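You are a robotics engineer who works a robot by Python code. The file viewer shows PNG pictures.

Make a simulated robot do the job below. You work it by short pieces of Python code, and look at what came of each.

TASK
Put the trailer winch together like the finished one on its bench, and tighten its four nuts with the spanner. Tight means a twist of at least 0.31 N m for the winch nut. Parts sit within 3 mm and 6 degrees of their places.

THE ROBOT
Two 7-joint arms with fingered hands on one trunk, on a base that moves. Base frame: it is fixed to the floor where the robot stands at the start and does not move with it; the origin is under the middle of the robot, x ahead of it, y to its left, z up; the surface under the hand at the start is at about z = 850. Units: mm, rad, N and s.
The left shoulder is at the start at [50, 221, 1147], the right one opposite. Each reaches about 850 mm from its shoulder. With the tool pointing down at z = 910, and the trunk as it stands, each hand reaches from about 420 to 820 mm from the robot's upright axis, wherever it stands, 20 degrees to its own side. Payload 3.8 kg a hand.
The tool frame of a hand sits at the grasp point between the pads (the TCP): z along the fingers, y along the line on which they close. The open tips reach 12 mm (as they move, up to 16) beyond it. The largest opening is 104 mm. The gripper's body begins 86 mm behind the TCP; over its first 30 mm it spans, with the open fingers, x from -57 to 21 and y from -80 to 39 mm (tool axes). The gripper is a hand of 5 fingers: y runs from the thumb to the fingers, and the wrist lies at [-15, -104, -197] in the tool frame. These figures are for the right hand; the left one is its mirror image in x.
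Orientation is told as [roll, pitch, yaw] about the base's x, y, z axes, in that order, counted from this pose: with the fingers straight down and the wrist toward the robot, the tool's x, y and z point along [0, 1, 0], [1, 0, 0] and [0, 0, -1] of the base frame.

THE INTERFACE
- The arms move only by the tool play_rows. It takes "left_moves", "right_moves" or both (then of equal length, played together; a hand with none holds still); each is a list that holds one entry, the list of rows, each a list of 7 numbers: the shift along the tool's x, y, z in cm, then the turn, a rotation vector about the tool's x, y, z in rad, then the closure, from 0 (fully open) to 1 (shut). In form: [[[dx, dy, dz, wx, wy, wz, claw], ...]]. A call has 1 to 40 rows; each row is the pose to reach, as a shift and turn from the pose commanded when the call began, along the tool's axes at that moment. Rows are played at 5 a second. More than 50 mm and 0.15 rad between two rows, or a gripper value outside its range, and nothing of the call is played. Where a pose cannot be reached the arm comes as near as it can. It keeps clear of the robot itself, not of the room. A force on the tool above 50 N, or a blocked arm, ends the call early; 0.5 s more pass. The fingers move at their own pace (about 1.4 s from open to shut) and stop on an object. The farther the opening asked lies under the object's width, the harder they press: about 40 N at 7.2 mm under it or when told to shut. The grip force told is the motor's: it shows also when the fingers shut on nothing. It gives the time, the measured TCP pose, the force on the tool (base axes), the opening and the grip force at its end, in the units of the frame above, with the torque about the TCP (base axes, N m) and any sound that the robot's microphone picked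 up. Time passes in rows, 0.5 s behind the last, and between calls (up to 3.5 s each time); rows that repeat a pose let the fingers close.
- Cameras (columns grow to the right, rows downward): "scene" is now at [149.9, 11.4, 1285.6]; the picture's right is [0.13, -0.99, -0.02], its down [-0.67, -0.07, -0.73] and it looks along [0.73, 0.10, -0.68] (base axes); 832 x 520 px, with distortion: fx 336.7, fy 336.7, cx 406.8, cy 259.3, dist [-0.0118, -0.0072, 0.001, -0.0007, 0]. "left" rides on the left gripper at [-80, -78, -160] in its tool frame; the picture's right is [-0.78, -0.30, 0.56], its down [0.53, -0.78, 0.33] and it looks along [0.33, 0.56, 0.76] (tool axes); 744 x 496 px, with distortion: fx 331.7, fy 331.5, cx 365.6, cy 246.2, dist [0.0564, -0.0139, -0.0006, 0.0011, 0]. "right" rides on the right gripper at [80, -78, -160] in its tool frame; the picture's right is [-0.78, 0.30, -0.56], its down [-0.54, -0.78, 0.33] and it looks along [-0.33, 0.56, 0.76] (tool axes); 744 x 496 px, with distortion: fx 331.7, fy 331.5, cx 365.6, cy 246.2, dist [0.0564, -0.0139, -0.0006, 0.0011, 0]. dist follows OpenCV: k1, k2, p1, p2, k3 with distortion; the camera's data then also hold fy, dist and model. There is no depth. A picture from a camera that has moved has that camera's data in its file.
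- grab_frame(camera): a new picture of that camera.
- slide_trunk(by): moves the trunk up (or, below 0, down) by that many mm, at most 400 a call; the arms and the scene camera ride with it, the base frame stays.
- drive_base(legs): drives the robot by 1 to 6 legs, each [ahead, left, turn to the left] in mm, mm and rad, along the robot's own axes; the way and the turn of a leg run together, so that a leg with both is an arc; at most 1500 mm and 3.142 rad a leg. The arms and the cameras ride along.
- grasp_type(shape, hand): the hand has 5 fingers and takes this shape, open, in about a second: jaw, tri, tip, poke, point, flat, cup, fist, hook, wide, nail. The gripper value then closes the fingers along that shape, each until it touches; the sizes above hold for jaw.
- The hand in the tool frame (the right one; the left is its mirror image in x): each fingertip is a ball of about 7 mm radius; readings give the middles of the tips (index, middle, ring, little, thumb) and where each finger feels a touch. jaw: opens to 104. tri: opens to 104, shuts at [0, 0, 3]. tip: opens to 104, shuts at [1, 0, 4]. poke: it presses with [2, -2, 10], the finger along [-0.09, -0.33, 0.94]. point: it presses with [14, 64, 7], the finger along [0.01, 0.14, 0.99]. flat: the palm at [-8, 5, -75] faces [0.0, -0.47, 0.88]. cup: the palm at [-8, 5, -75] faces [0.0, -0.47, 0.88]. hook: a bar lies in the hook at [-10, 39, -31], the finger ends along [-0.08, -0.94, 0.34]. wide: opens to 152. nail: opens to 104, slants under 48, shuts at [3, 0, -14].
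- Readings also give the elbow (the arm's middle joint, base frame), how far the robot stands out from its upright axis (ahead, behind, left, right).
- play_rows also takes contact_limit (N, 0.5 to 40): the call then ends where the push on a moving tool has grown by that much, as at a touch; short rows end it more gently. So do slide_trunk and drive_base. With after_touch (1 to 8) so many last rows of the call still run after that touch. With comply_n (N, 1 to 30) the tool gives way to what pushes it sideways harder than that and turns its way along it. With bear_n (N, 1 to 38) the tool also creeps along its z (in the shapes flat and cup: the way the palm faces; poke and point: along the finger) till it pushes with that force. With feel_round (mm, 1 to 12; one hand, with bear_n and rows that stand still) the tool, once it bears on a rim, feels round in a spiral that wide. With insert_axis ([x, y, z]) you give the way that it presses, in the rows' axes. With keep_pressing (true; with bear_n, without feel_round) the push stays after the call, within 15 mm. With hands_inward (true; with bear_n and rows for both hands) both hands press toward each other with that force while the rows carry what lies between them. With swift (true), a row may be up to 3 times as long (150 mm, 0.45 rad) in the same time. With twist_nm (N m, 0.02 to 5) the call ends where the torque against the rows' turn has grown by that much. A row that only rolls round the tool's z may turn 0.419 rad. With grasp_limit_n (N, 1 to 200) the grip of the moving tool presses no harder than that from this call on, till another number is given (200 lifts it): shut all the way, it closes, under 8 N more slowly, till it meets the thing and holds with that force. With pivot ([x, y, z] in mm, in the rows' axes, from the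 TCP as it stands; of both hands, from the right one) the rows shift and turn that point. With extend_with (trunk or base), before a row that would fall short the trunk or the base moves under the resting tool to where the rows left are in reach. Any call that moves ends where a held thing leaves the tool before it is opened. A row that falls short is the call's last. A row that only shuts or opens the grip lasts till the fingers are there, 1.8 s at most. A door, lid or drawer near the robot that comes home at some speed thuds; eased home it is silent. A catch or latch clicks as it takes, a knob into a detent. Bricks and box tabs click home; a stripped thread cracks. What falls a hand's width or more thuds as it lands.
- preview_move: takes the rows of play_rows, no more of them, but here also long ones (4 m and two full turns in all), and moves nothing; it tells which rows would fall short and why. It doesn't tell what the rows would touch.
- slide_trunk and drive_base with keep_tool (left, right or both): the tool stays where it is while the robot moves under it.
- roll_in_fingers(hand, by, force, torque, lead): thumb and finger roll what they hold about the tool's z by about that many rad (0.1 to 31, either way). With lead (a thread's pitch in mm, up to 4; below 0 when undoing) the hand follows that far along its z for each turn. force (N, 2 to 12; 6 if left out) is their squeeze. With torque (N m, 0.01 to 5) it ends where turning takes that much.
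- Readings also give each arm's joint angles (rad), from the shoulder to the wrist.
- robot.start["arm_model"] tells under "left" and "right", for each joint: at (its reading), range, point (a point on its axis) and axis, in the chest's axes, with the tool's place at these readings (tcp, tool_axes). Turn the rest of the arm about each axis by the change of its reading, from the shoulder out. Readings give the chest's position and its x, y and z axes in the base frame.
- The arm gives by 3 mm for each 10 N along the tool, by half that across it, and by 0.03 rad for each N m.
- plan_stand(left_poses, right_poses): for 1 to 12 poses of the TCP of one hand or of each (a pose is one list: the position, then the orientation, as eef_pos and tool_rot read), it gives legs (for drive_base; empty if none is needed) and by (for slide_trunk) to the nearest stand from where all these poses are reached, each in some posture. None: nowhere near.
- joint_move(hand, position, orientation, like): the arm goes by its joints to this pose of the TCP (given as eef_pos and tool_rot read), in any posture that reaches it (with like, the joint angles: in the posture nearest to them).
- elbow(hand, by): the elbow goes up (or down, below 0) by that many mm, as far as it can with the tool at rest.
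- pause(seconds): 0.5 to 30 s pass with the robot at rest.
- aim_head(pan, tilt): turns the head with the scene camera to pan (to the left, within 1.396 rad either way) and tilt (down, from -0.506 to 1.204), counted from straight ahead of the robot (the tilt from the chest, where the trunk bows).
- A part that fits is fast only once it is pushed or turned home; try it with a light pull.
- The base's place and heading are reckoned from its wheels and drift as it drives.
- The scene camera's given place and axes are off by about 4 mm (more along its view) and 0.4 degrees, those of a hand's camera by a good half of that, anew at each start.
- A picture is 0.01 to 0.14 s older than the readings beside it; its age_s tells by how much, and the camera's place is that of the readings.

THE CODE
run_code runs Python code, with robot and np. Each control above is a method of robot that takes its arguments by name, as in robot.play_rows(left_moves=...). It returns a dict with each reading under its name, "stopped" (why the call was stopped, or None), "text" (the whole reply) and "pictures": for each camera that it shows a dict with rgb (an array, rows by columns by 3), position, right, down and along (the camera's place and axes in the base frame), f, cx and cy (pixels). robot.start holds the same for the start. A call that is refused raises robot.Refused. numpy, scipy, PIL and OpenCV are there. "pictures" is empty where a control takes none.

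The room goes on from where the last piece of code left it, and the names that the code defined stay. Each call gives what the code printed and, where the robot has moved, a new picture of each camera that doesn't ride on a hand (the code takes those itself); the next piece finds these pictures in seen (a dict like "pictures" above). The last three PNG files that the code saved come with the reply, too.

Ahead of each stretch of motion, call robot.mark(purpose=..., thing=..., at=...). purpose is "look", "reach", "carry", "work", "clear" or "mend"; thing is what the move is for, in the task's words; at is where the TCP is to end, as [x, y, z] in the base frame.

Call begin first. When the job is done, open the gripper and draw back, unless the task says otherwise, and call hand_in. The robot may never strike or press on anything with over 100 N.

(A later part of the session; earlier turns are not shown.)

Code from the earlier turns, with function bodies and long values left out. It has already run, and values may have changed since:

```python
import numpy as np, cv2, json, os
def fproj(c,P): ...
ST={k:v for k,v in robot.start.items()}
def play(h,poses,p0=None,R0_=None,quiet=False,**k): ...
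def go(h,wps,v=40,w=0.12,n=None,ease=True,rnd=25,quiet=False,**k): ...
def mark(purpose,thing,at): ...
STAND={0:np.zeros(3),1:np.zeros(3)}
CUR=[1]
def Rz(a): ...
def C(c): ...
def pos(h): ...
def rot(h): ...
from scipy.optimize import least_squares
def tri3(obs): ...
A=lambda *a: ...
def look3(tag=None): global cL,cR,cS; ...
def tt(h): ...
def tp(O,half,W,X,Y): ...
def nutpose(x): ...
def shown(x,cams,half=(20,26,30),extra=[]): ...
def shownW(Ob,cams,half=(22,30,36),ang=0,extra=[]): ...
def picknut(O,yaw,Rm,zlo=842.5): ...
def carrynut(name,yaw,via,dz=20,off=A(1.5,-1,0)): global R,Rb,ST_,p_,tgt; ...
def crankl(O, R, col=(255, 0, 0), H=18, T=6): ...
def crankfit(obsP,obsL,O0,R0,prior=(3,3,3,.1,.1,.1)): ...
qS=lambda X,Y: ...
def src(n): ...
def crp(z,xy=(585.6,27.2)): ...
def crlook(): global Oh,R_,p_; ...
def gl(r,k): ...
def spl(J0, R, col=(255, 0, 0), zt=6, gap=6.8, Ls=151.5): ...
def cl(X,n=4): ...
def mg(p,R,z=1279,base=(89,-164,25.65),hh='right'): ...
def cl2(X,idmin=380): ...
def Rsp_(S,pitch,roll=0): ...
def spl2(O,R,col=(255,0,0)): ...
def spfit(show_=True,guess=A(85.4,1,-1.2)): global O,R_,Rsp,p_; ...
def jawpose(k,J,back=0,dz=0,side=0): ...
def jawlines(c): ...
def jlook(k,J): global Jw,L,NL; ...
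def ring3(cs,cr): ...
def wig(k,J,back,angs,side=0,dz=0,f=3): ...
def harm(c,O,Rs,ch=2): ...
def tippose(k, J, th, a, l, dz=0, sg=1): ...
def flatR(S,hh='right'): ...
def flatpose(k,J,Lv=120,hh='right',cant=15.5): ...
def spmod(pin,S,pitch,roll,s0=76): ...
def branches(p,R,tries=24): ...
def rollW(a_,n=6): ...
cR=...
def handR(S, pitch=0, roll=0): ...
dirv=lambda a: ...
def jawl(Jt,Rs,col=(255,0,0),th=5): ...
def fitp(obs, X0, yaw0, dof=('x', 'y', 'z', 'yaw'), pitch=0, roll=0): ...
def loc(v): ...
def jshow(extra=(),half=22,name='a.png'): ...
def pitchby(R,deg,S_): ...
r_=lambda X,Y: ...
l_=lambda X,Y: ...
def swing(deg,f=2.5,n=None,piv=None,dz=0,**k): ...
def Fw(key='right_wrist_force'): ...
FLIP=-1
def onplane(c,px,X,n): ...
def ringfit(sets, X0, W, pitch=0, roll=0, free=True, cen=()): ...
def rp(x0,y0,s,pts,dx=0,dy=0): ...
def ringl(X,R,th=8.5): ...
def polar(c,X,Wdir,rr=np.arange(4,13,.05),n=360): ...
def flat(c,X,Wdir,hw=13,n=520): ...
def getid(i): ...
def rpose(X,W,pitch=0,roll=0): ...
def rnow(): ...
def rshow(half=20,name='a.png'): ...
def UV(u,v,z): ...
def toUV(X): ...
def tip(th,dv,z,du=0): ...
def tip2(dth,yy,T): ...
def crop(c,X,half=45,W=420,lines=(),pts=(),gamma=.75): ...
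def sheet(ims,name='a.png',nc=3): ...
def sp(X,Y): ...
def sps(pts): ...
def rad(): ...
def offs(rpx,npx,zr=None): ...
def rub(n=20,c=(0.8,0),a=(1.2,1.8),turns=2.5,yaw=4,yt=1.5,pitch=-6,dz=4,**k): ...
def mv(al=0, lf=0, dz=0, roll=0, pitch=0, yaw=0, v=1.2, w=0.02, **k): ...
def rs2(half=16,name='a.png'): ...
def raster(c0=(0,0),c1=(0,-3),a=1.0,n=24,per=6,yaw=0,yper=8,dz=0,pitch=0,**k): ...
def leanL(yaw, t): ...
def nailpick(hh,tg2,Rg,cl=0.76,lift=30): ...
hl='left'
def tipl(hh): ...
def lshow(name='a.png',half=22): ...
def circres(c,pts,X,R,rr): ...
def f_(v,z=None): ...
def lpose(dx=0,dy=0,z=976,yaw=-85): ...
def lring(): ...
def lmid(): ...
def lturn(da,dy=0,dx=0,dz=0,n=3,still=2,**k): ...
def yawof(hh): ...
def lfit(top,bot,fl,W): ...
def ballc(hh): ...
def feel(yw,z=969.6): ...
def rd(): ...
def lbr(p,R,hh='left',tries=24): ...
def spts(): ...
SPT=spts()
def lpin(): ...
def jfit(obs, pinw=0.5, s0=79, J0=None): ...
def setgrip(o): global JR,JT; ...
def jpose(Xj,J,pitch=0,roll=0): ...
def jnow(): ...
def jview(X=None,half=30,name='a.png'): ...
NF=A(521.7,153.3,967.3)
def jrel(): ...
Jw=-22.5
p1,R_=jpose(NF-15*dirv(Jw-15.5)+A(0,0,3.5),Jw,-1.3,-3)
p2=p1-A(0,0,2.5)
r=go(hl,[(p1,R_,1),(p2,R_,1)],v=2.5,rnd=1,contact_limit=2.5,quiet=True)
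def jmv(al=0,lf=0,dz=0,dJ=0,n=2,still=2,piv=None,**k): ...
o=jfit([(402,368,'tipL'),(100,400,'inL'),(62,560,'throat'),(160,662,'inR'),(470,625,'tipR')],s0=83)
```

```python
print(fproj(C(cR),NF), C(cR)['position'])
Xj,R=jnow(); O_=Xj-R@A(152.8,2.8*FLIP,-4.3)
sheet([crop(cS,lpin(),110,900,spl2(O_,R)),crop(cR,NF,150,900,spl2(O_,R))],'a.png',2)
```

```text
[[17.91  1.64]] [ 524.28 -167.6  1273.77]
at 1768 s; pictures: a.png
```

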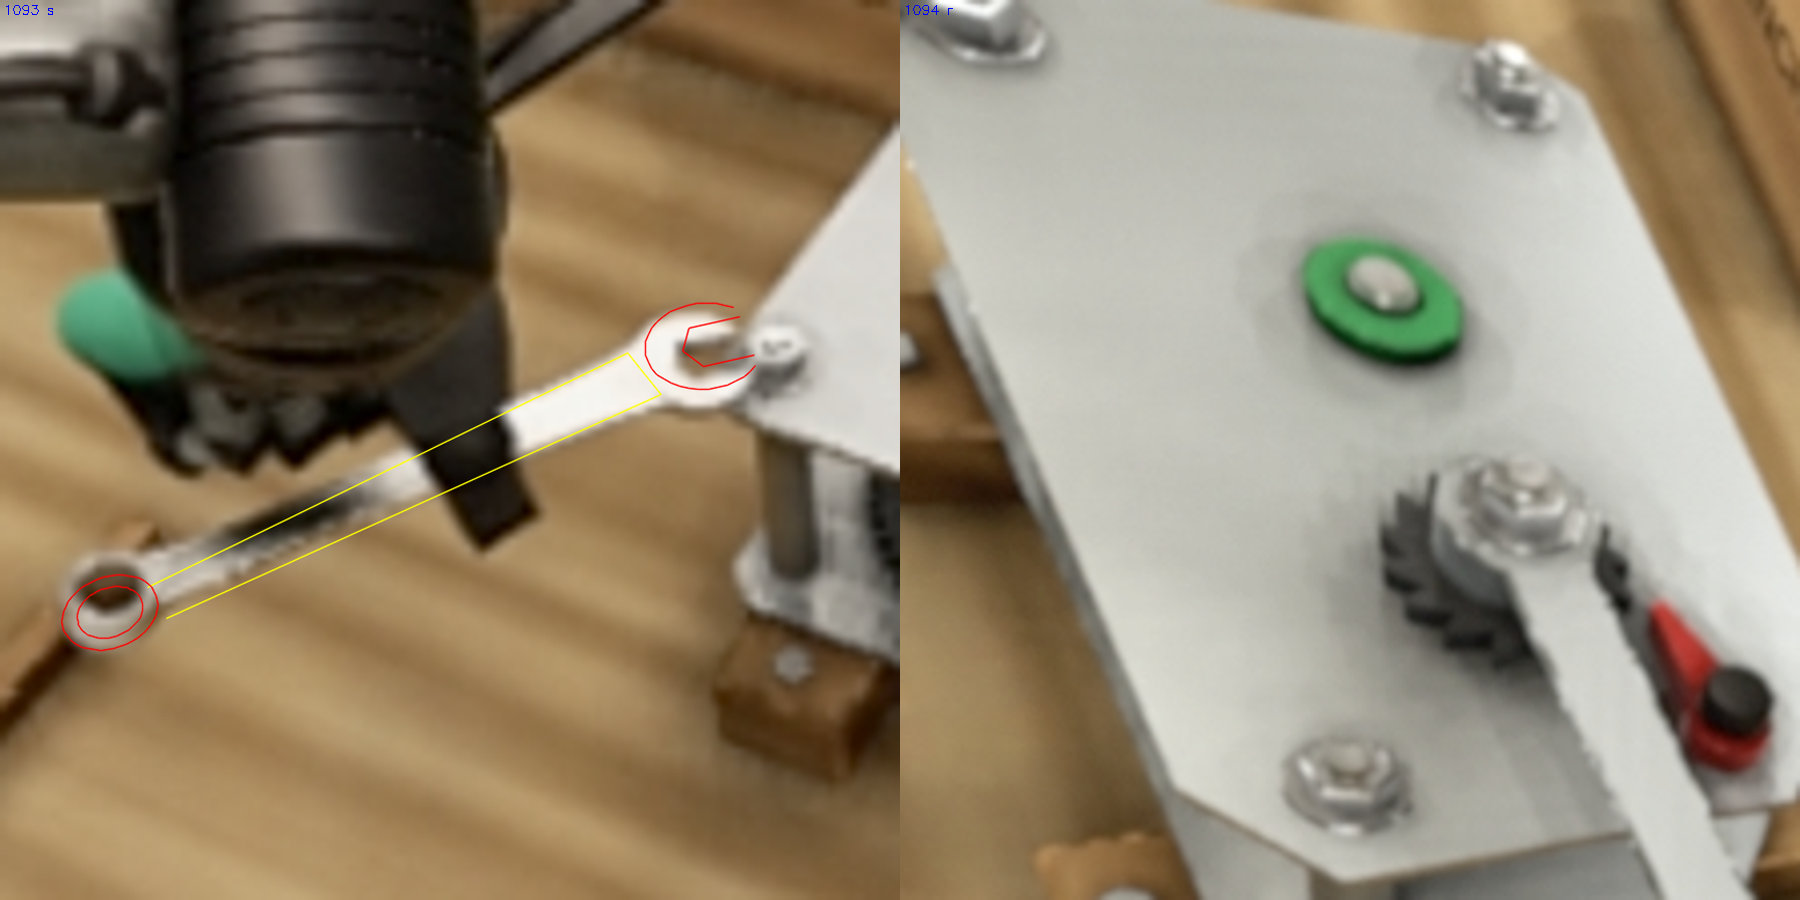

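```python
ringS=sp(107,594)
jview(half=25,name='b.png')
def jfit2(obsL,obsS,ringS=None,nutS=None,s0=80,ws=1.0):
    ob=[(*sp(x,y),SPT[n],1) for x,y,n in obsL]; off=np.zeros(2)
    if nutS is not None:
        c,q=sp(*nutS); off=np.array(q)-fproj(c,NF+A(0,0,4))[0]
    ob+=[(sp(x,y)[0],np.array(sp(x,y)[1])-off,(SPT[n] if n in SPT else A(152.8,2.8*FLIP,-1.2)+Rz(np.radians(15.5*FLIP))@A(1,0,0)),ws) for x,y,n in obsS]
    if ringS is not None: ob.append((ringS[0],np.array(ringS[1])-off,A(0,0,0),ws))
    pin=lpin(); J0=yawof(hl)-90
    def un(v): R=Rsp_(J0+v[0],v[1],v[2]); return pin+R@A(-s0-v[3],v[4],4+v[5]),R
    def f(v):
        O,R=un(v); return np.r_[np.concatenate([(fproj(c,O+R@P_)[0]-np.array(q))*w for c,q,P_,w in ob]),0.1*v[3],.5*v[4],.5*v[5]]
    s=least_squares(f,np.zeros(6)); O,R=un(s.x); Jc=O+R@A(152.8,2.8*FLIP,-4.3)
    print('J %.1f pitch %.1f roll %.1f s %.1f'%(J0+s.x[0],s.x[1],s.x[2],s0+s.x[3]),'jaw centre',np.round(Jc,1),'off',np.round(off,1),'res',np.round(s.fun,1))
    return O,R,Jc
o=jfit2([(405,318,'tipL'),(105,355,'inL'),(70,500,'throat'),(165,612,'inR'),(475,578,'tipR')],[(1240,487,'mid')],ringS,(1490,440),ws=2)
setgrip(o); print(jrel())
```

```text
J -20.9 pitch -5.8 roll 8.1 s 84.4 jaw centre [505.1 165.2 972.7] off [-1.1 -0.4] res [-1.  -0.3  1.9  0.5  0.8 -0.3  1.3  0.4 -1.8 -0.1 -1.2 -0.9 -0.9  0.2  0.4 -1.   0.1]
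J -20.9 jaw-nut(al,lf,up) [-20.5  -0.3   5.4] F(al,lf,up) [-0.3 -0.2 -0.6]
at 1768 s; pictures: b.png
```

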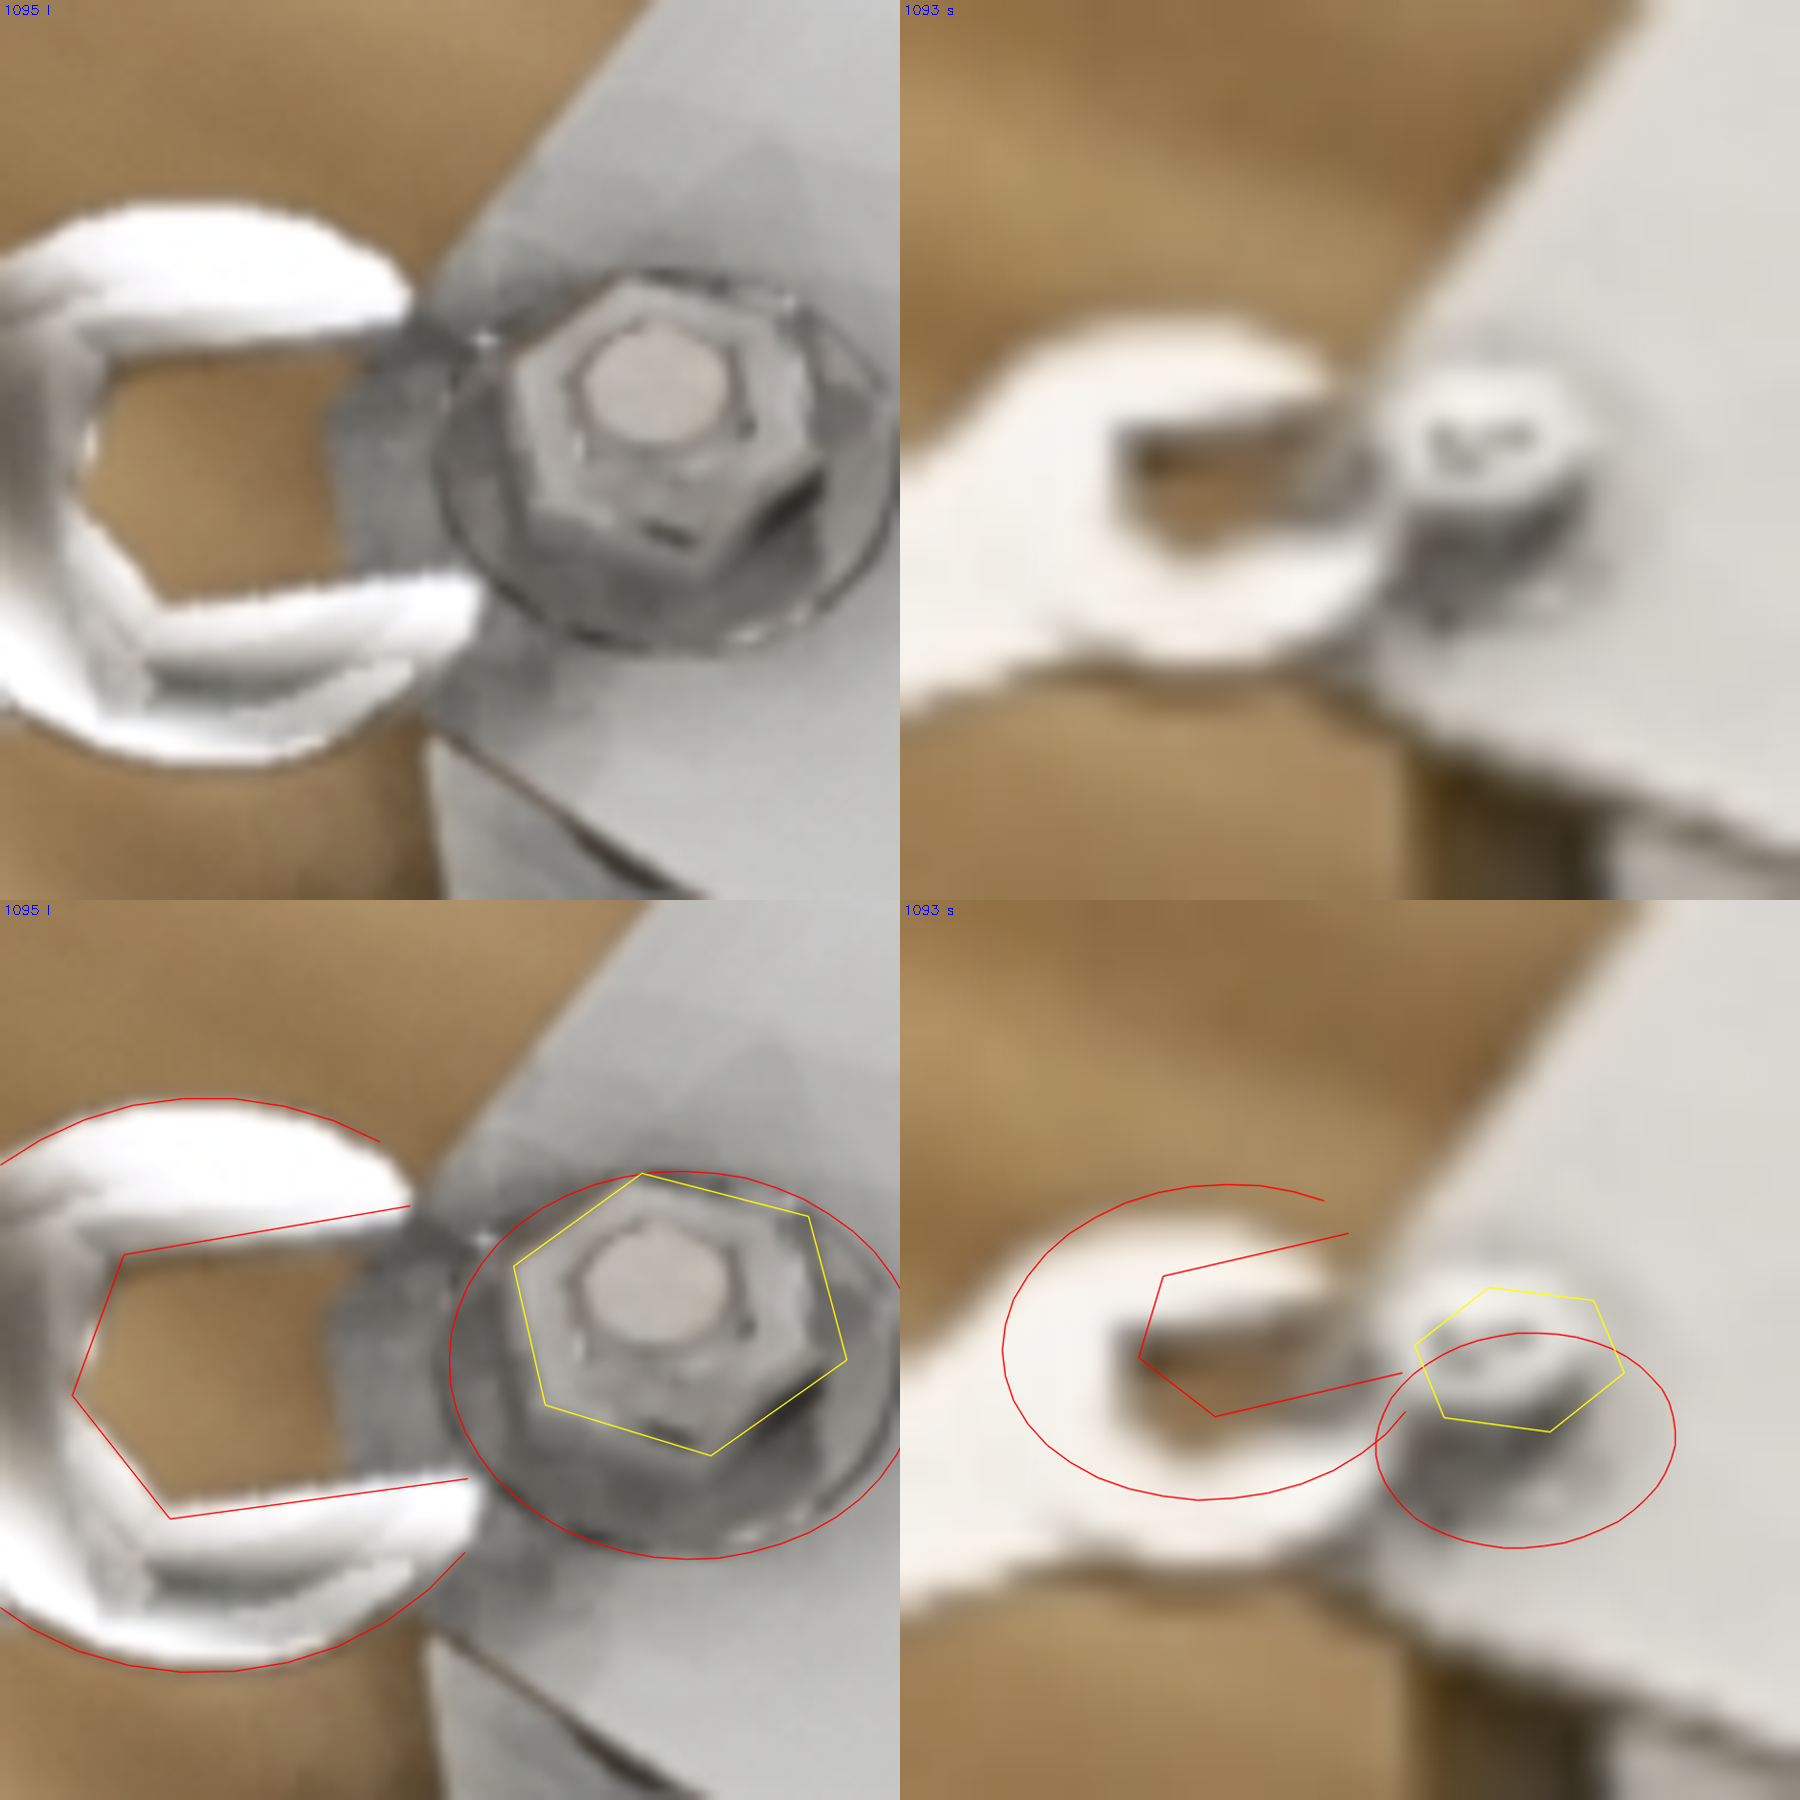

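```python
NF=A(521.3,153.6,967.3)
Jw=-21.5
p1,R_=jpose(NF-17.5*dirv(Jw-15.5)+A(0,0,4.5),Jw,-1,1); p2,_=jpose(NF-14.2*dirv(Jw-15.5)+A(0,0,3.5),Jw,-1,1); p3=p2-A(0,0,2.8)
r=go(hl,[(p1,R_,1),(p2,R_,1),(p3,R_,1)],v=2.5,w=0.04,rnd=1,contact_limit=3.5,quiet=True); print(r['stopped'],jrel())
look3(); jview(half=22)
```

```text
None J -21.6 jaw-nut(al,lf,up) [-14.5   0.    2.5] F(al,lf,up) [-0.5  0.8 -0.7]
at 1770 s; pictures: scene, a.png
```

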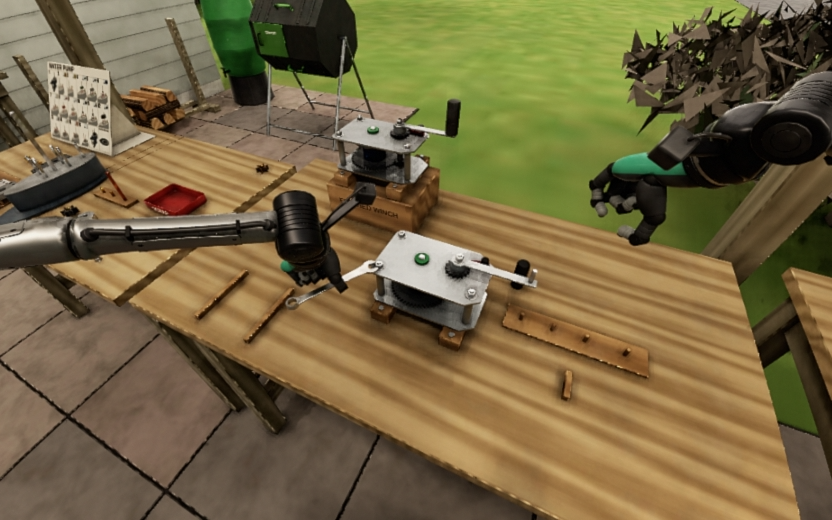

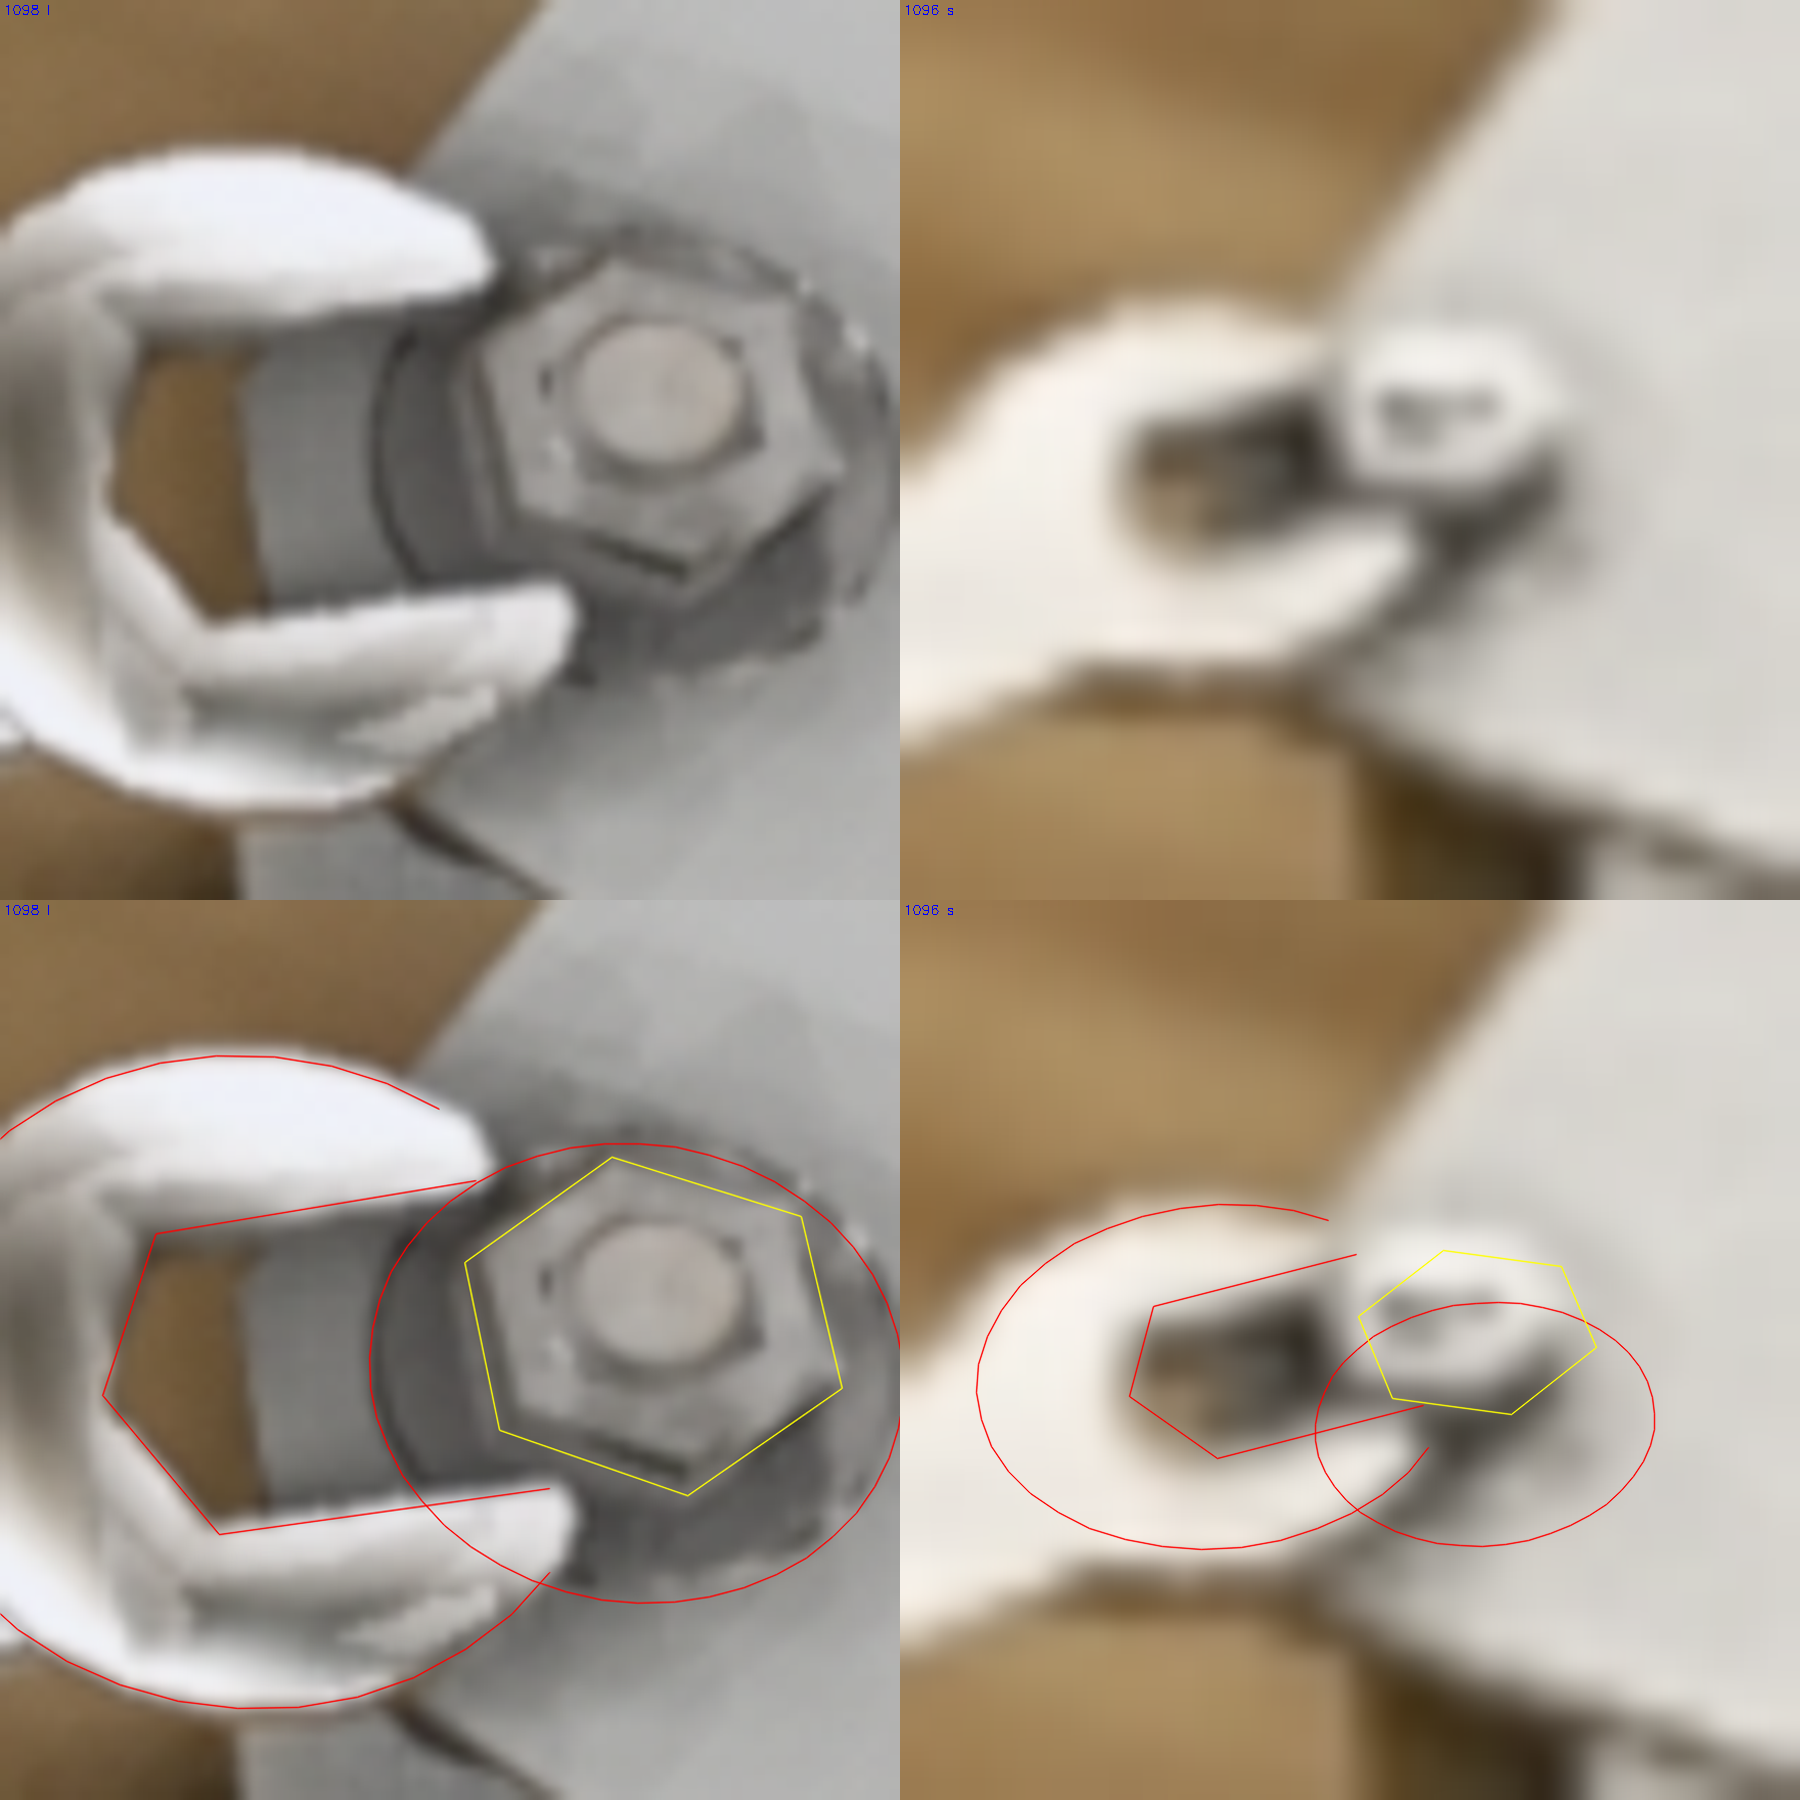

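```python
jmv(0.5,0,-2,n=2,still=0)
jmv(14.5,0,0,n=12,still=0,contact_limit=2.8)
look3(); jview(half=22)
```

```text
J -21.6 jaw-nut(al,lf,up) [-14.1   1.1  -0.7] F(al,lf,up) [-0.9 -0.3 -0.4] mean None w 7.1 [-2.5, 5.8, -8.9] None [0.0, -9.4, -8.3] 
J -21.6 jaw-nut(al,lf,up) [-0.9  0.   0.4] F(al,lf,up) [-0.8  0.1 -0.1] mean None w 7.7 [-1.1, 4.7, -10.5] None [-3.0, -9.0, -8.6]
at 1773 s; pictures: scene, a.png
```

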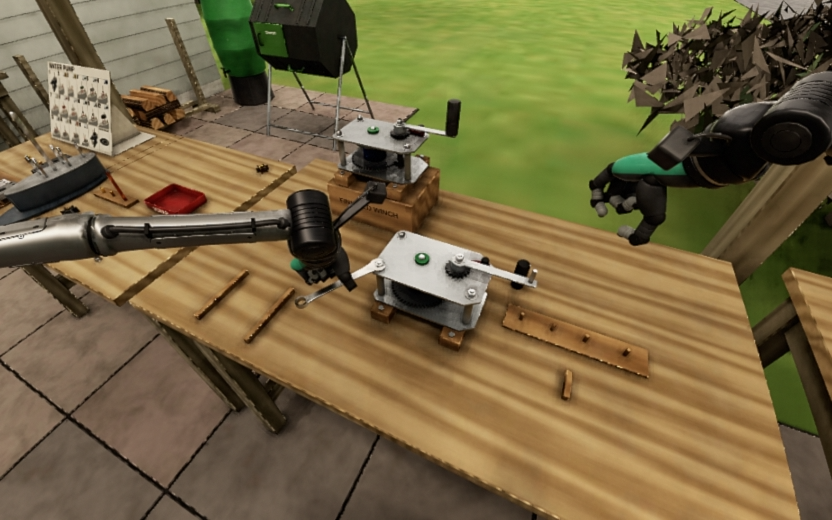

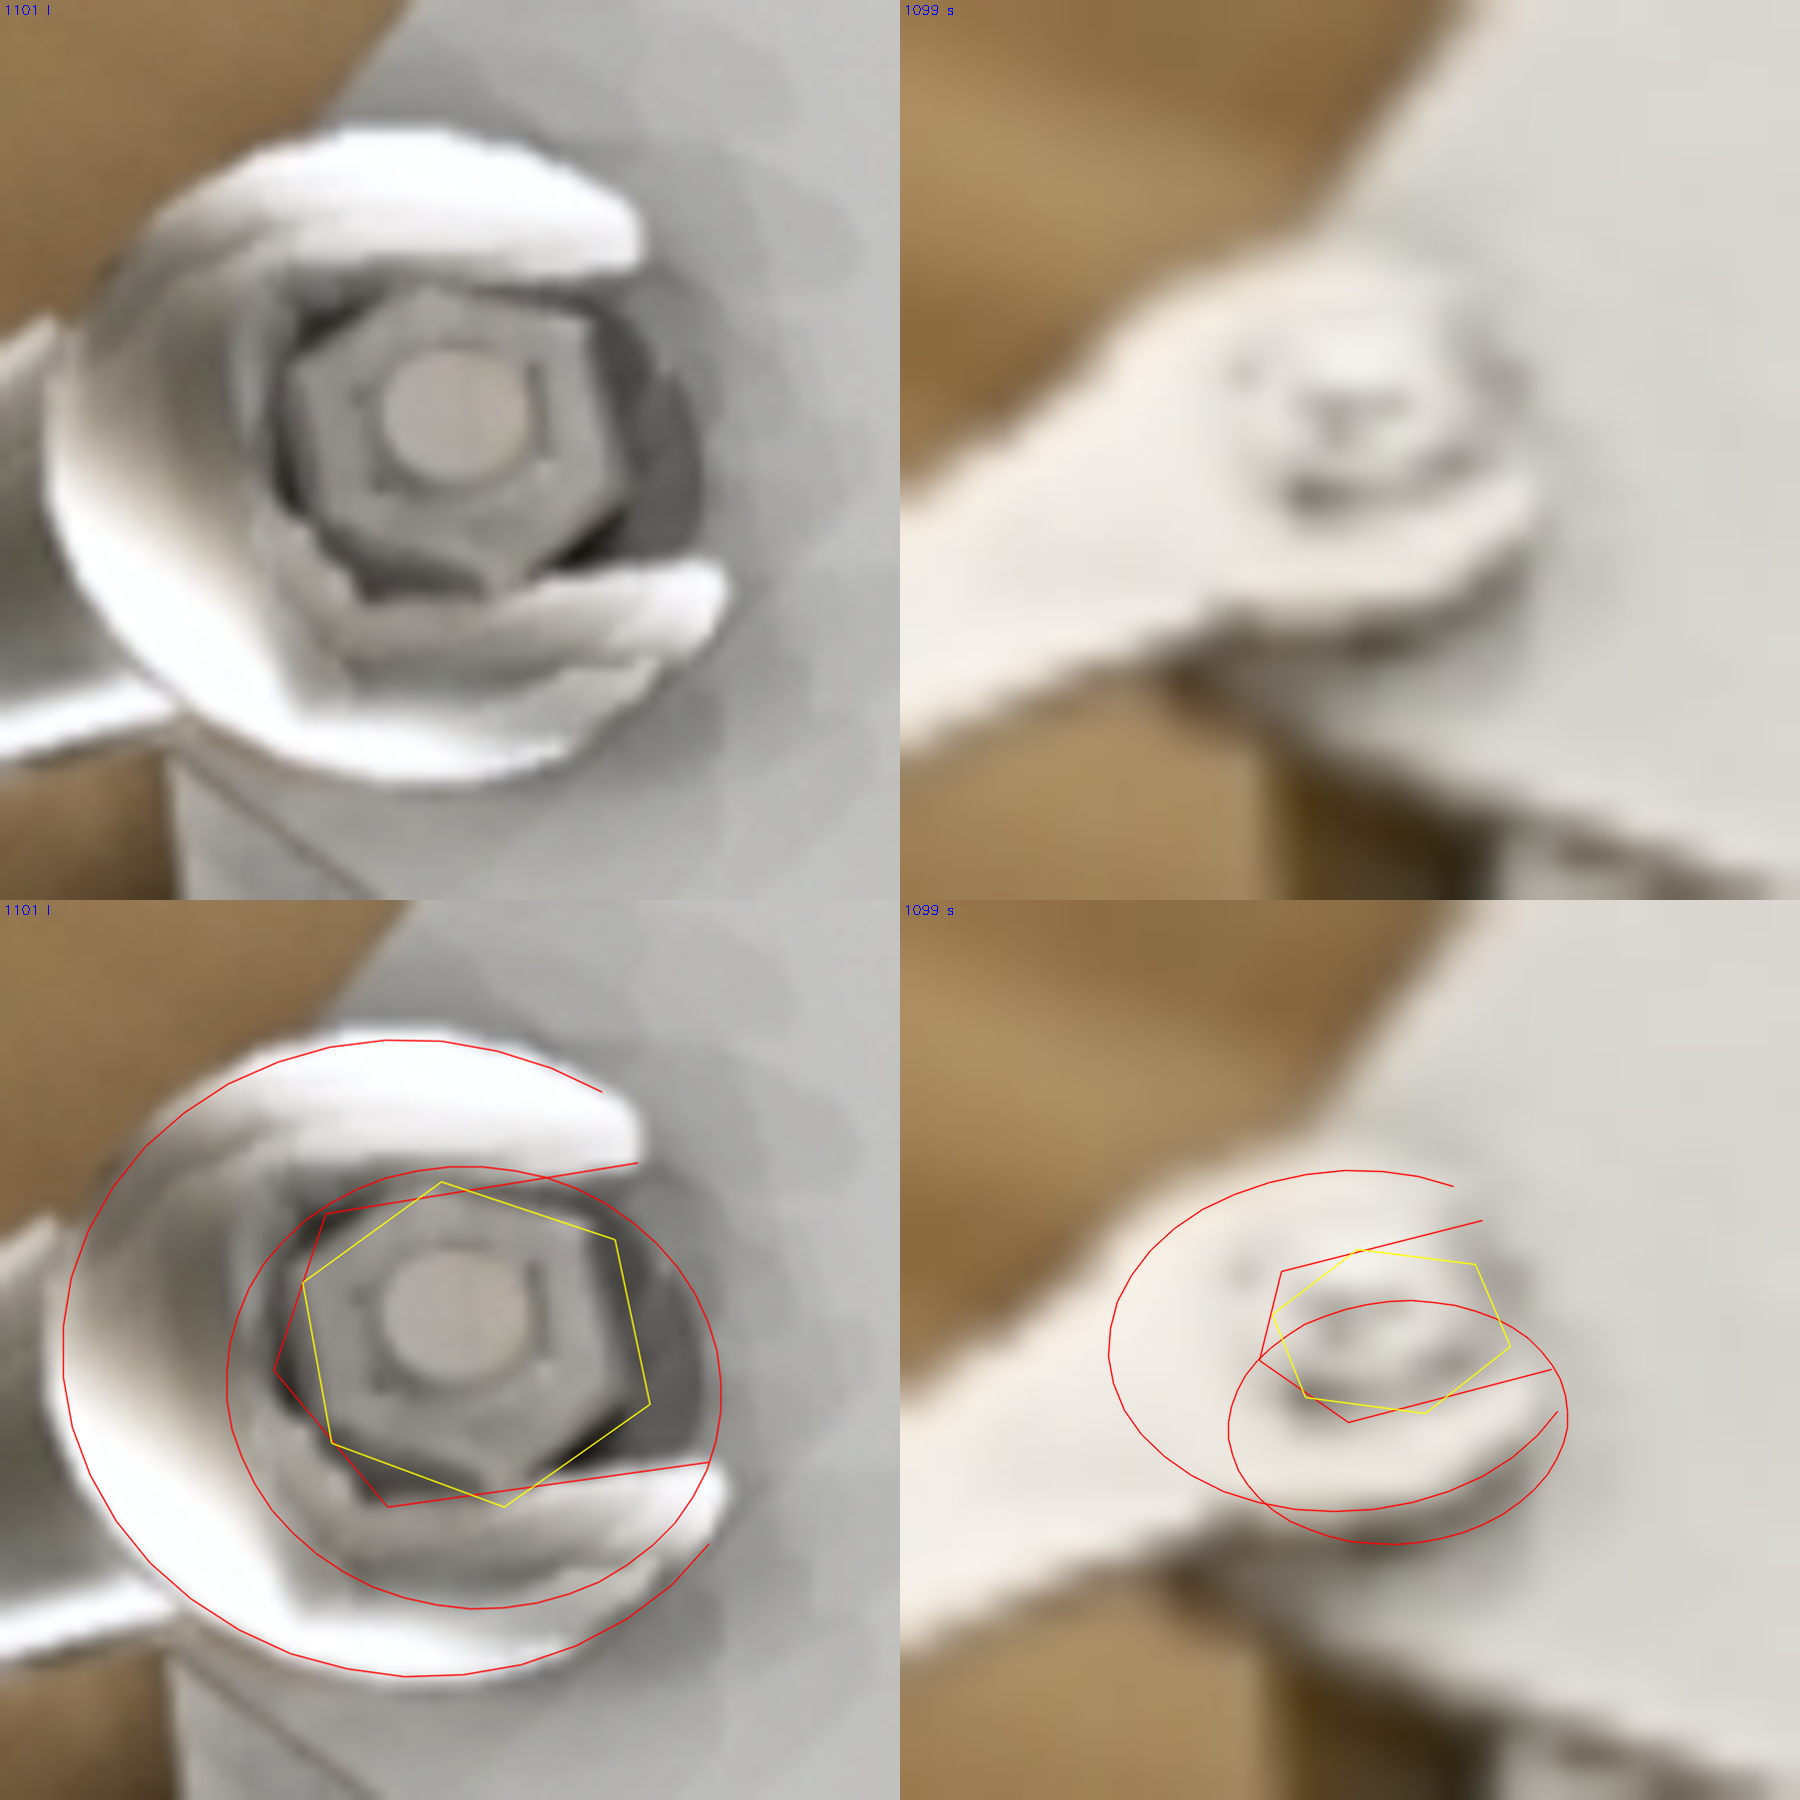

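```python
def tq(mean=True):
    Z=Rz(STAND[CUR[0]][2]); F=Z@A(*(ST['left_mean force'] if mean else ST['left_wrist_force'])); T=A(*ST['left_wrist_torque'])
    r_=(pos(hl)-NF)/1000; rp=(lpin()-NF)/1000
    return round(float(np.cross(r_,F)[2]+T[2]),3),round(float(np.cross(rp,F)[2]),3)
mark('work','winch nut',NF+Rz(np.radians(-30))@(pos(hl)-NF))
for i in range(4):
    jmv(0.4 if i==0 else 0,0,0,dJ=-4,n=2,still=3); t=tq(); print('   torque',t)
    if t[1]>0.25: break
look3(); jview(X=NF,half=25)
```

```text
J -25.8 jaw-nut(al,lf,up) [ 0.2 -0.4 -0.5] F(al,lf,up) [-1.6 -2.  -0.5] mean [-1.8 -1.4 -0.9] w 6.9 [-4.1, 4.3, -8.9] None [0.8, -9.9, -6.7] 
   torque (0.076, 0.066)
J -29.5 jaw-nut(al,lf,up) [ 1.  -0.1 -1.9] F(al,lf,up) [-1.6 -2.1 -1. ] mean [-0.9 -1.9 -0.6] w 7.0 [-3.7, 3.6, -8.7] None [0.0, -8.7, -7.0] 
   torque (0.141, 0.111)
J -33.7 jaw-nut(al,lf,up) [ 0.6  0.1 -0.6] F(al,lf,up) [-1.1 -2.2 -0.4] mean [-0.8 -2.3 -1.1] w 7.3 [-4.2, 3.9, -8.7] None [-0.9, -9.6, -7.1] 
   torque (0.156, 0.145)
J -37.7 jaw-nut(al,lf,up) [ 1.3 -0.5 -1. ] F(al,lf,up) [ 1.  -2.2 -0.5] mean [ 0.6 -2.  -1.2] w 7.3 [-4.3, 4.4, -9.2] None [-1.0, -9.2, -7.0] 
   torque (0.162, 0.141)
at 1778 s; pictures: scene, a.png
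```

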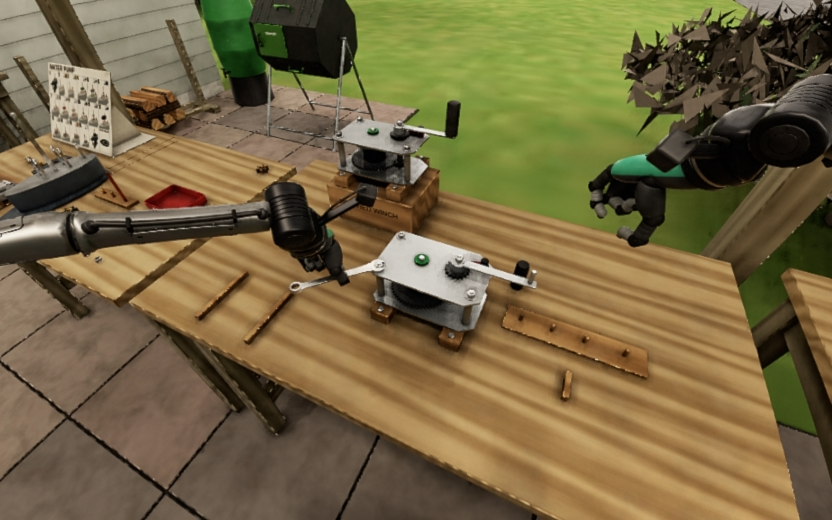

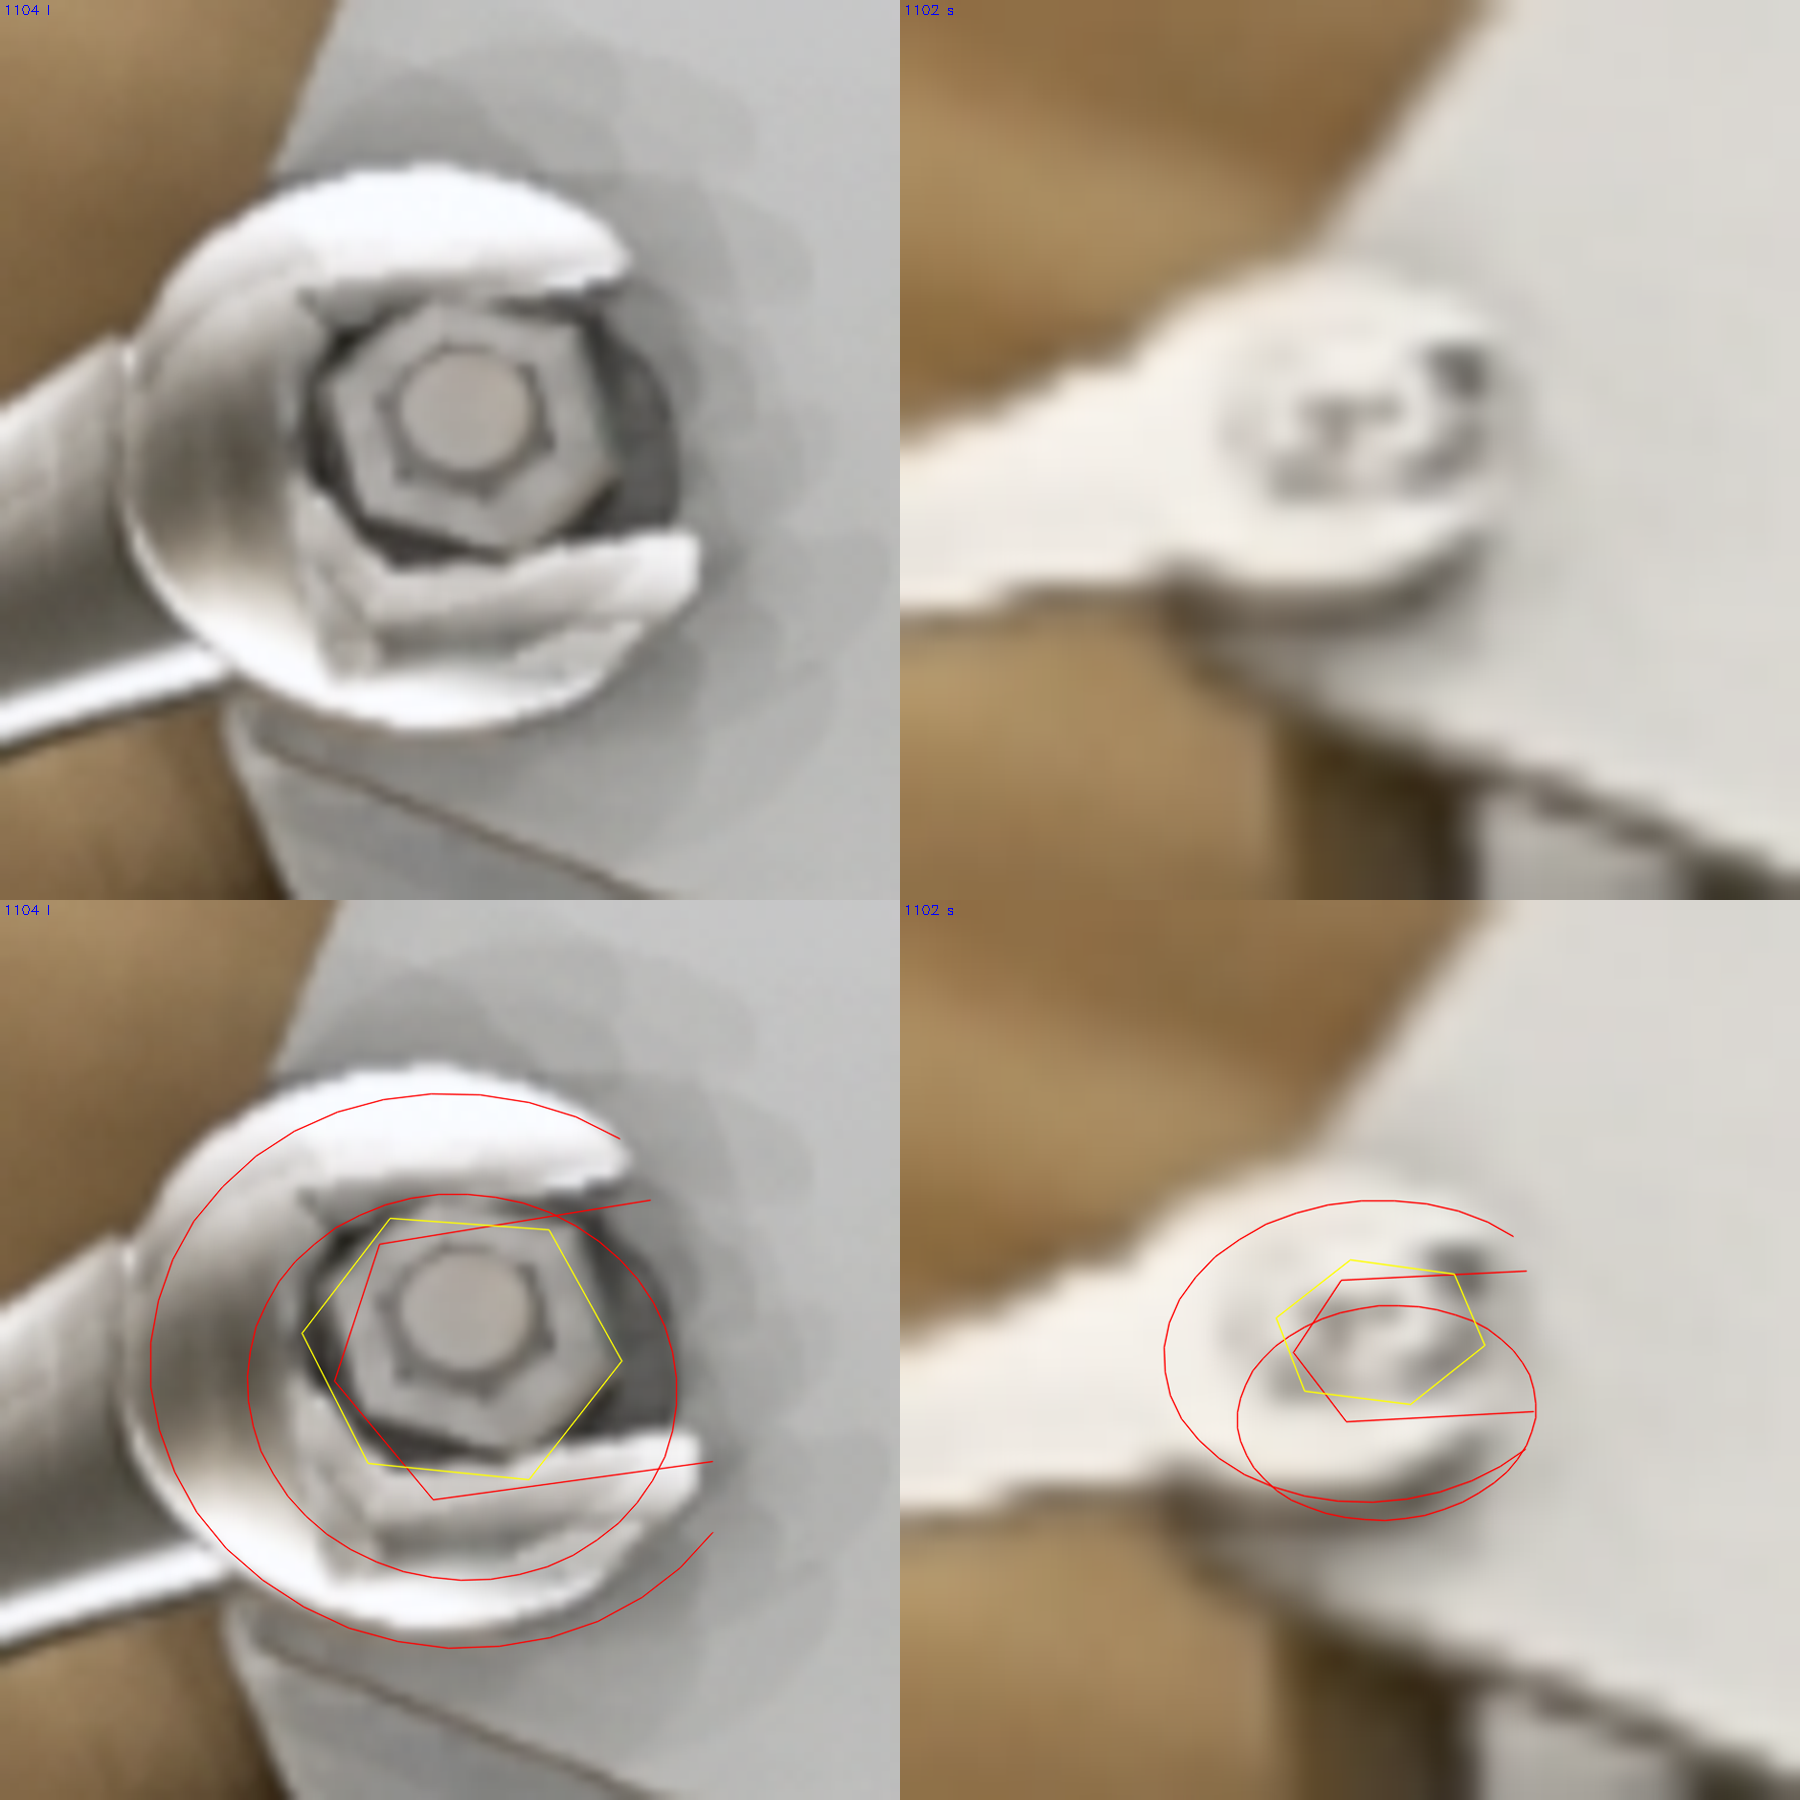

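```python
print(np.round(np.degrees(ST['left_tool_rot']),1),[l for l in ST['text'].split('\n') if 'allow' in l])
mark('work','winch nut',NF+Rz(np.radians(-60))@(pos(hl)-NF))
for i in range(3):
    r=jmv(-0.3 if i==0 else 0,0,0.5 if i==0 else 0,dJ=-12,n=4,still=3); t=tq(); print('   torque',t)
    if t[1]>0.3 or r['stopped']: break
look3(); jview(X=NF,half=25)
```

```text
[-11.9  10.9  55.1] ["left joints allow a turn about the tool's z of: [0.873, -1.92]"]
J -49.2 jaw-nut(al,lf,up) [ 0.3 -0.8 -1.2] F(al,lf,up) [-0.1 -2.1 -1.2] mean [-0.3 -2.7 -1.5] w 6.9 [-3.2, 3.9, -9.6] None [-1.4, -9.2, -6.8] 
   torque (0.174, 0.173)
J -61.3 jaw-nut(al,lf,up) [-0.3 -0.3 -0. ] F(al,lf,up) [ 0.2 -1.8 -0.9] mean [ 0.4 -2.8 -0.5] w 6.9 [-2.1, 4.0, -10.3] None [-1.1, -9.6, -6.7] 
   torque (0.184, 0.193)
J -73.4 jaw-nut(al,lf,up) [-0.5 -0.8 -1.1] F(al,lf,up) [ 2.1 -2.8 -1.6] mean [ 0.9 -3.3 -0.8] w 6.9 [-2.7, 3.7, -9.7] None [-0.4, -8.5, -6.8] 
   torque (0.248, 0.236)
at 1782 s; pictures: scene, a.png
```

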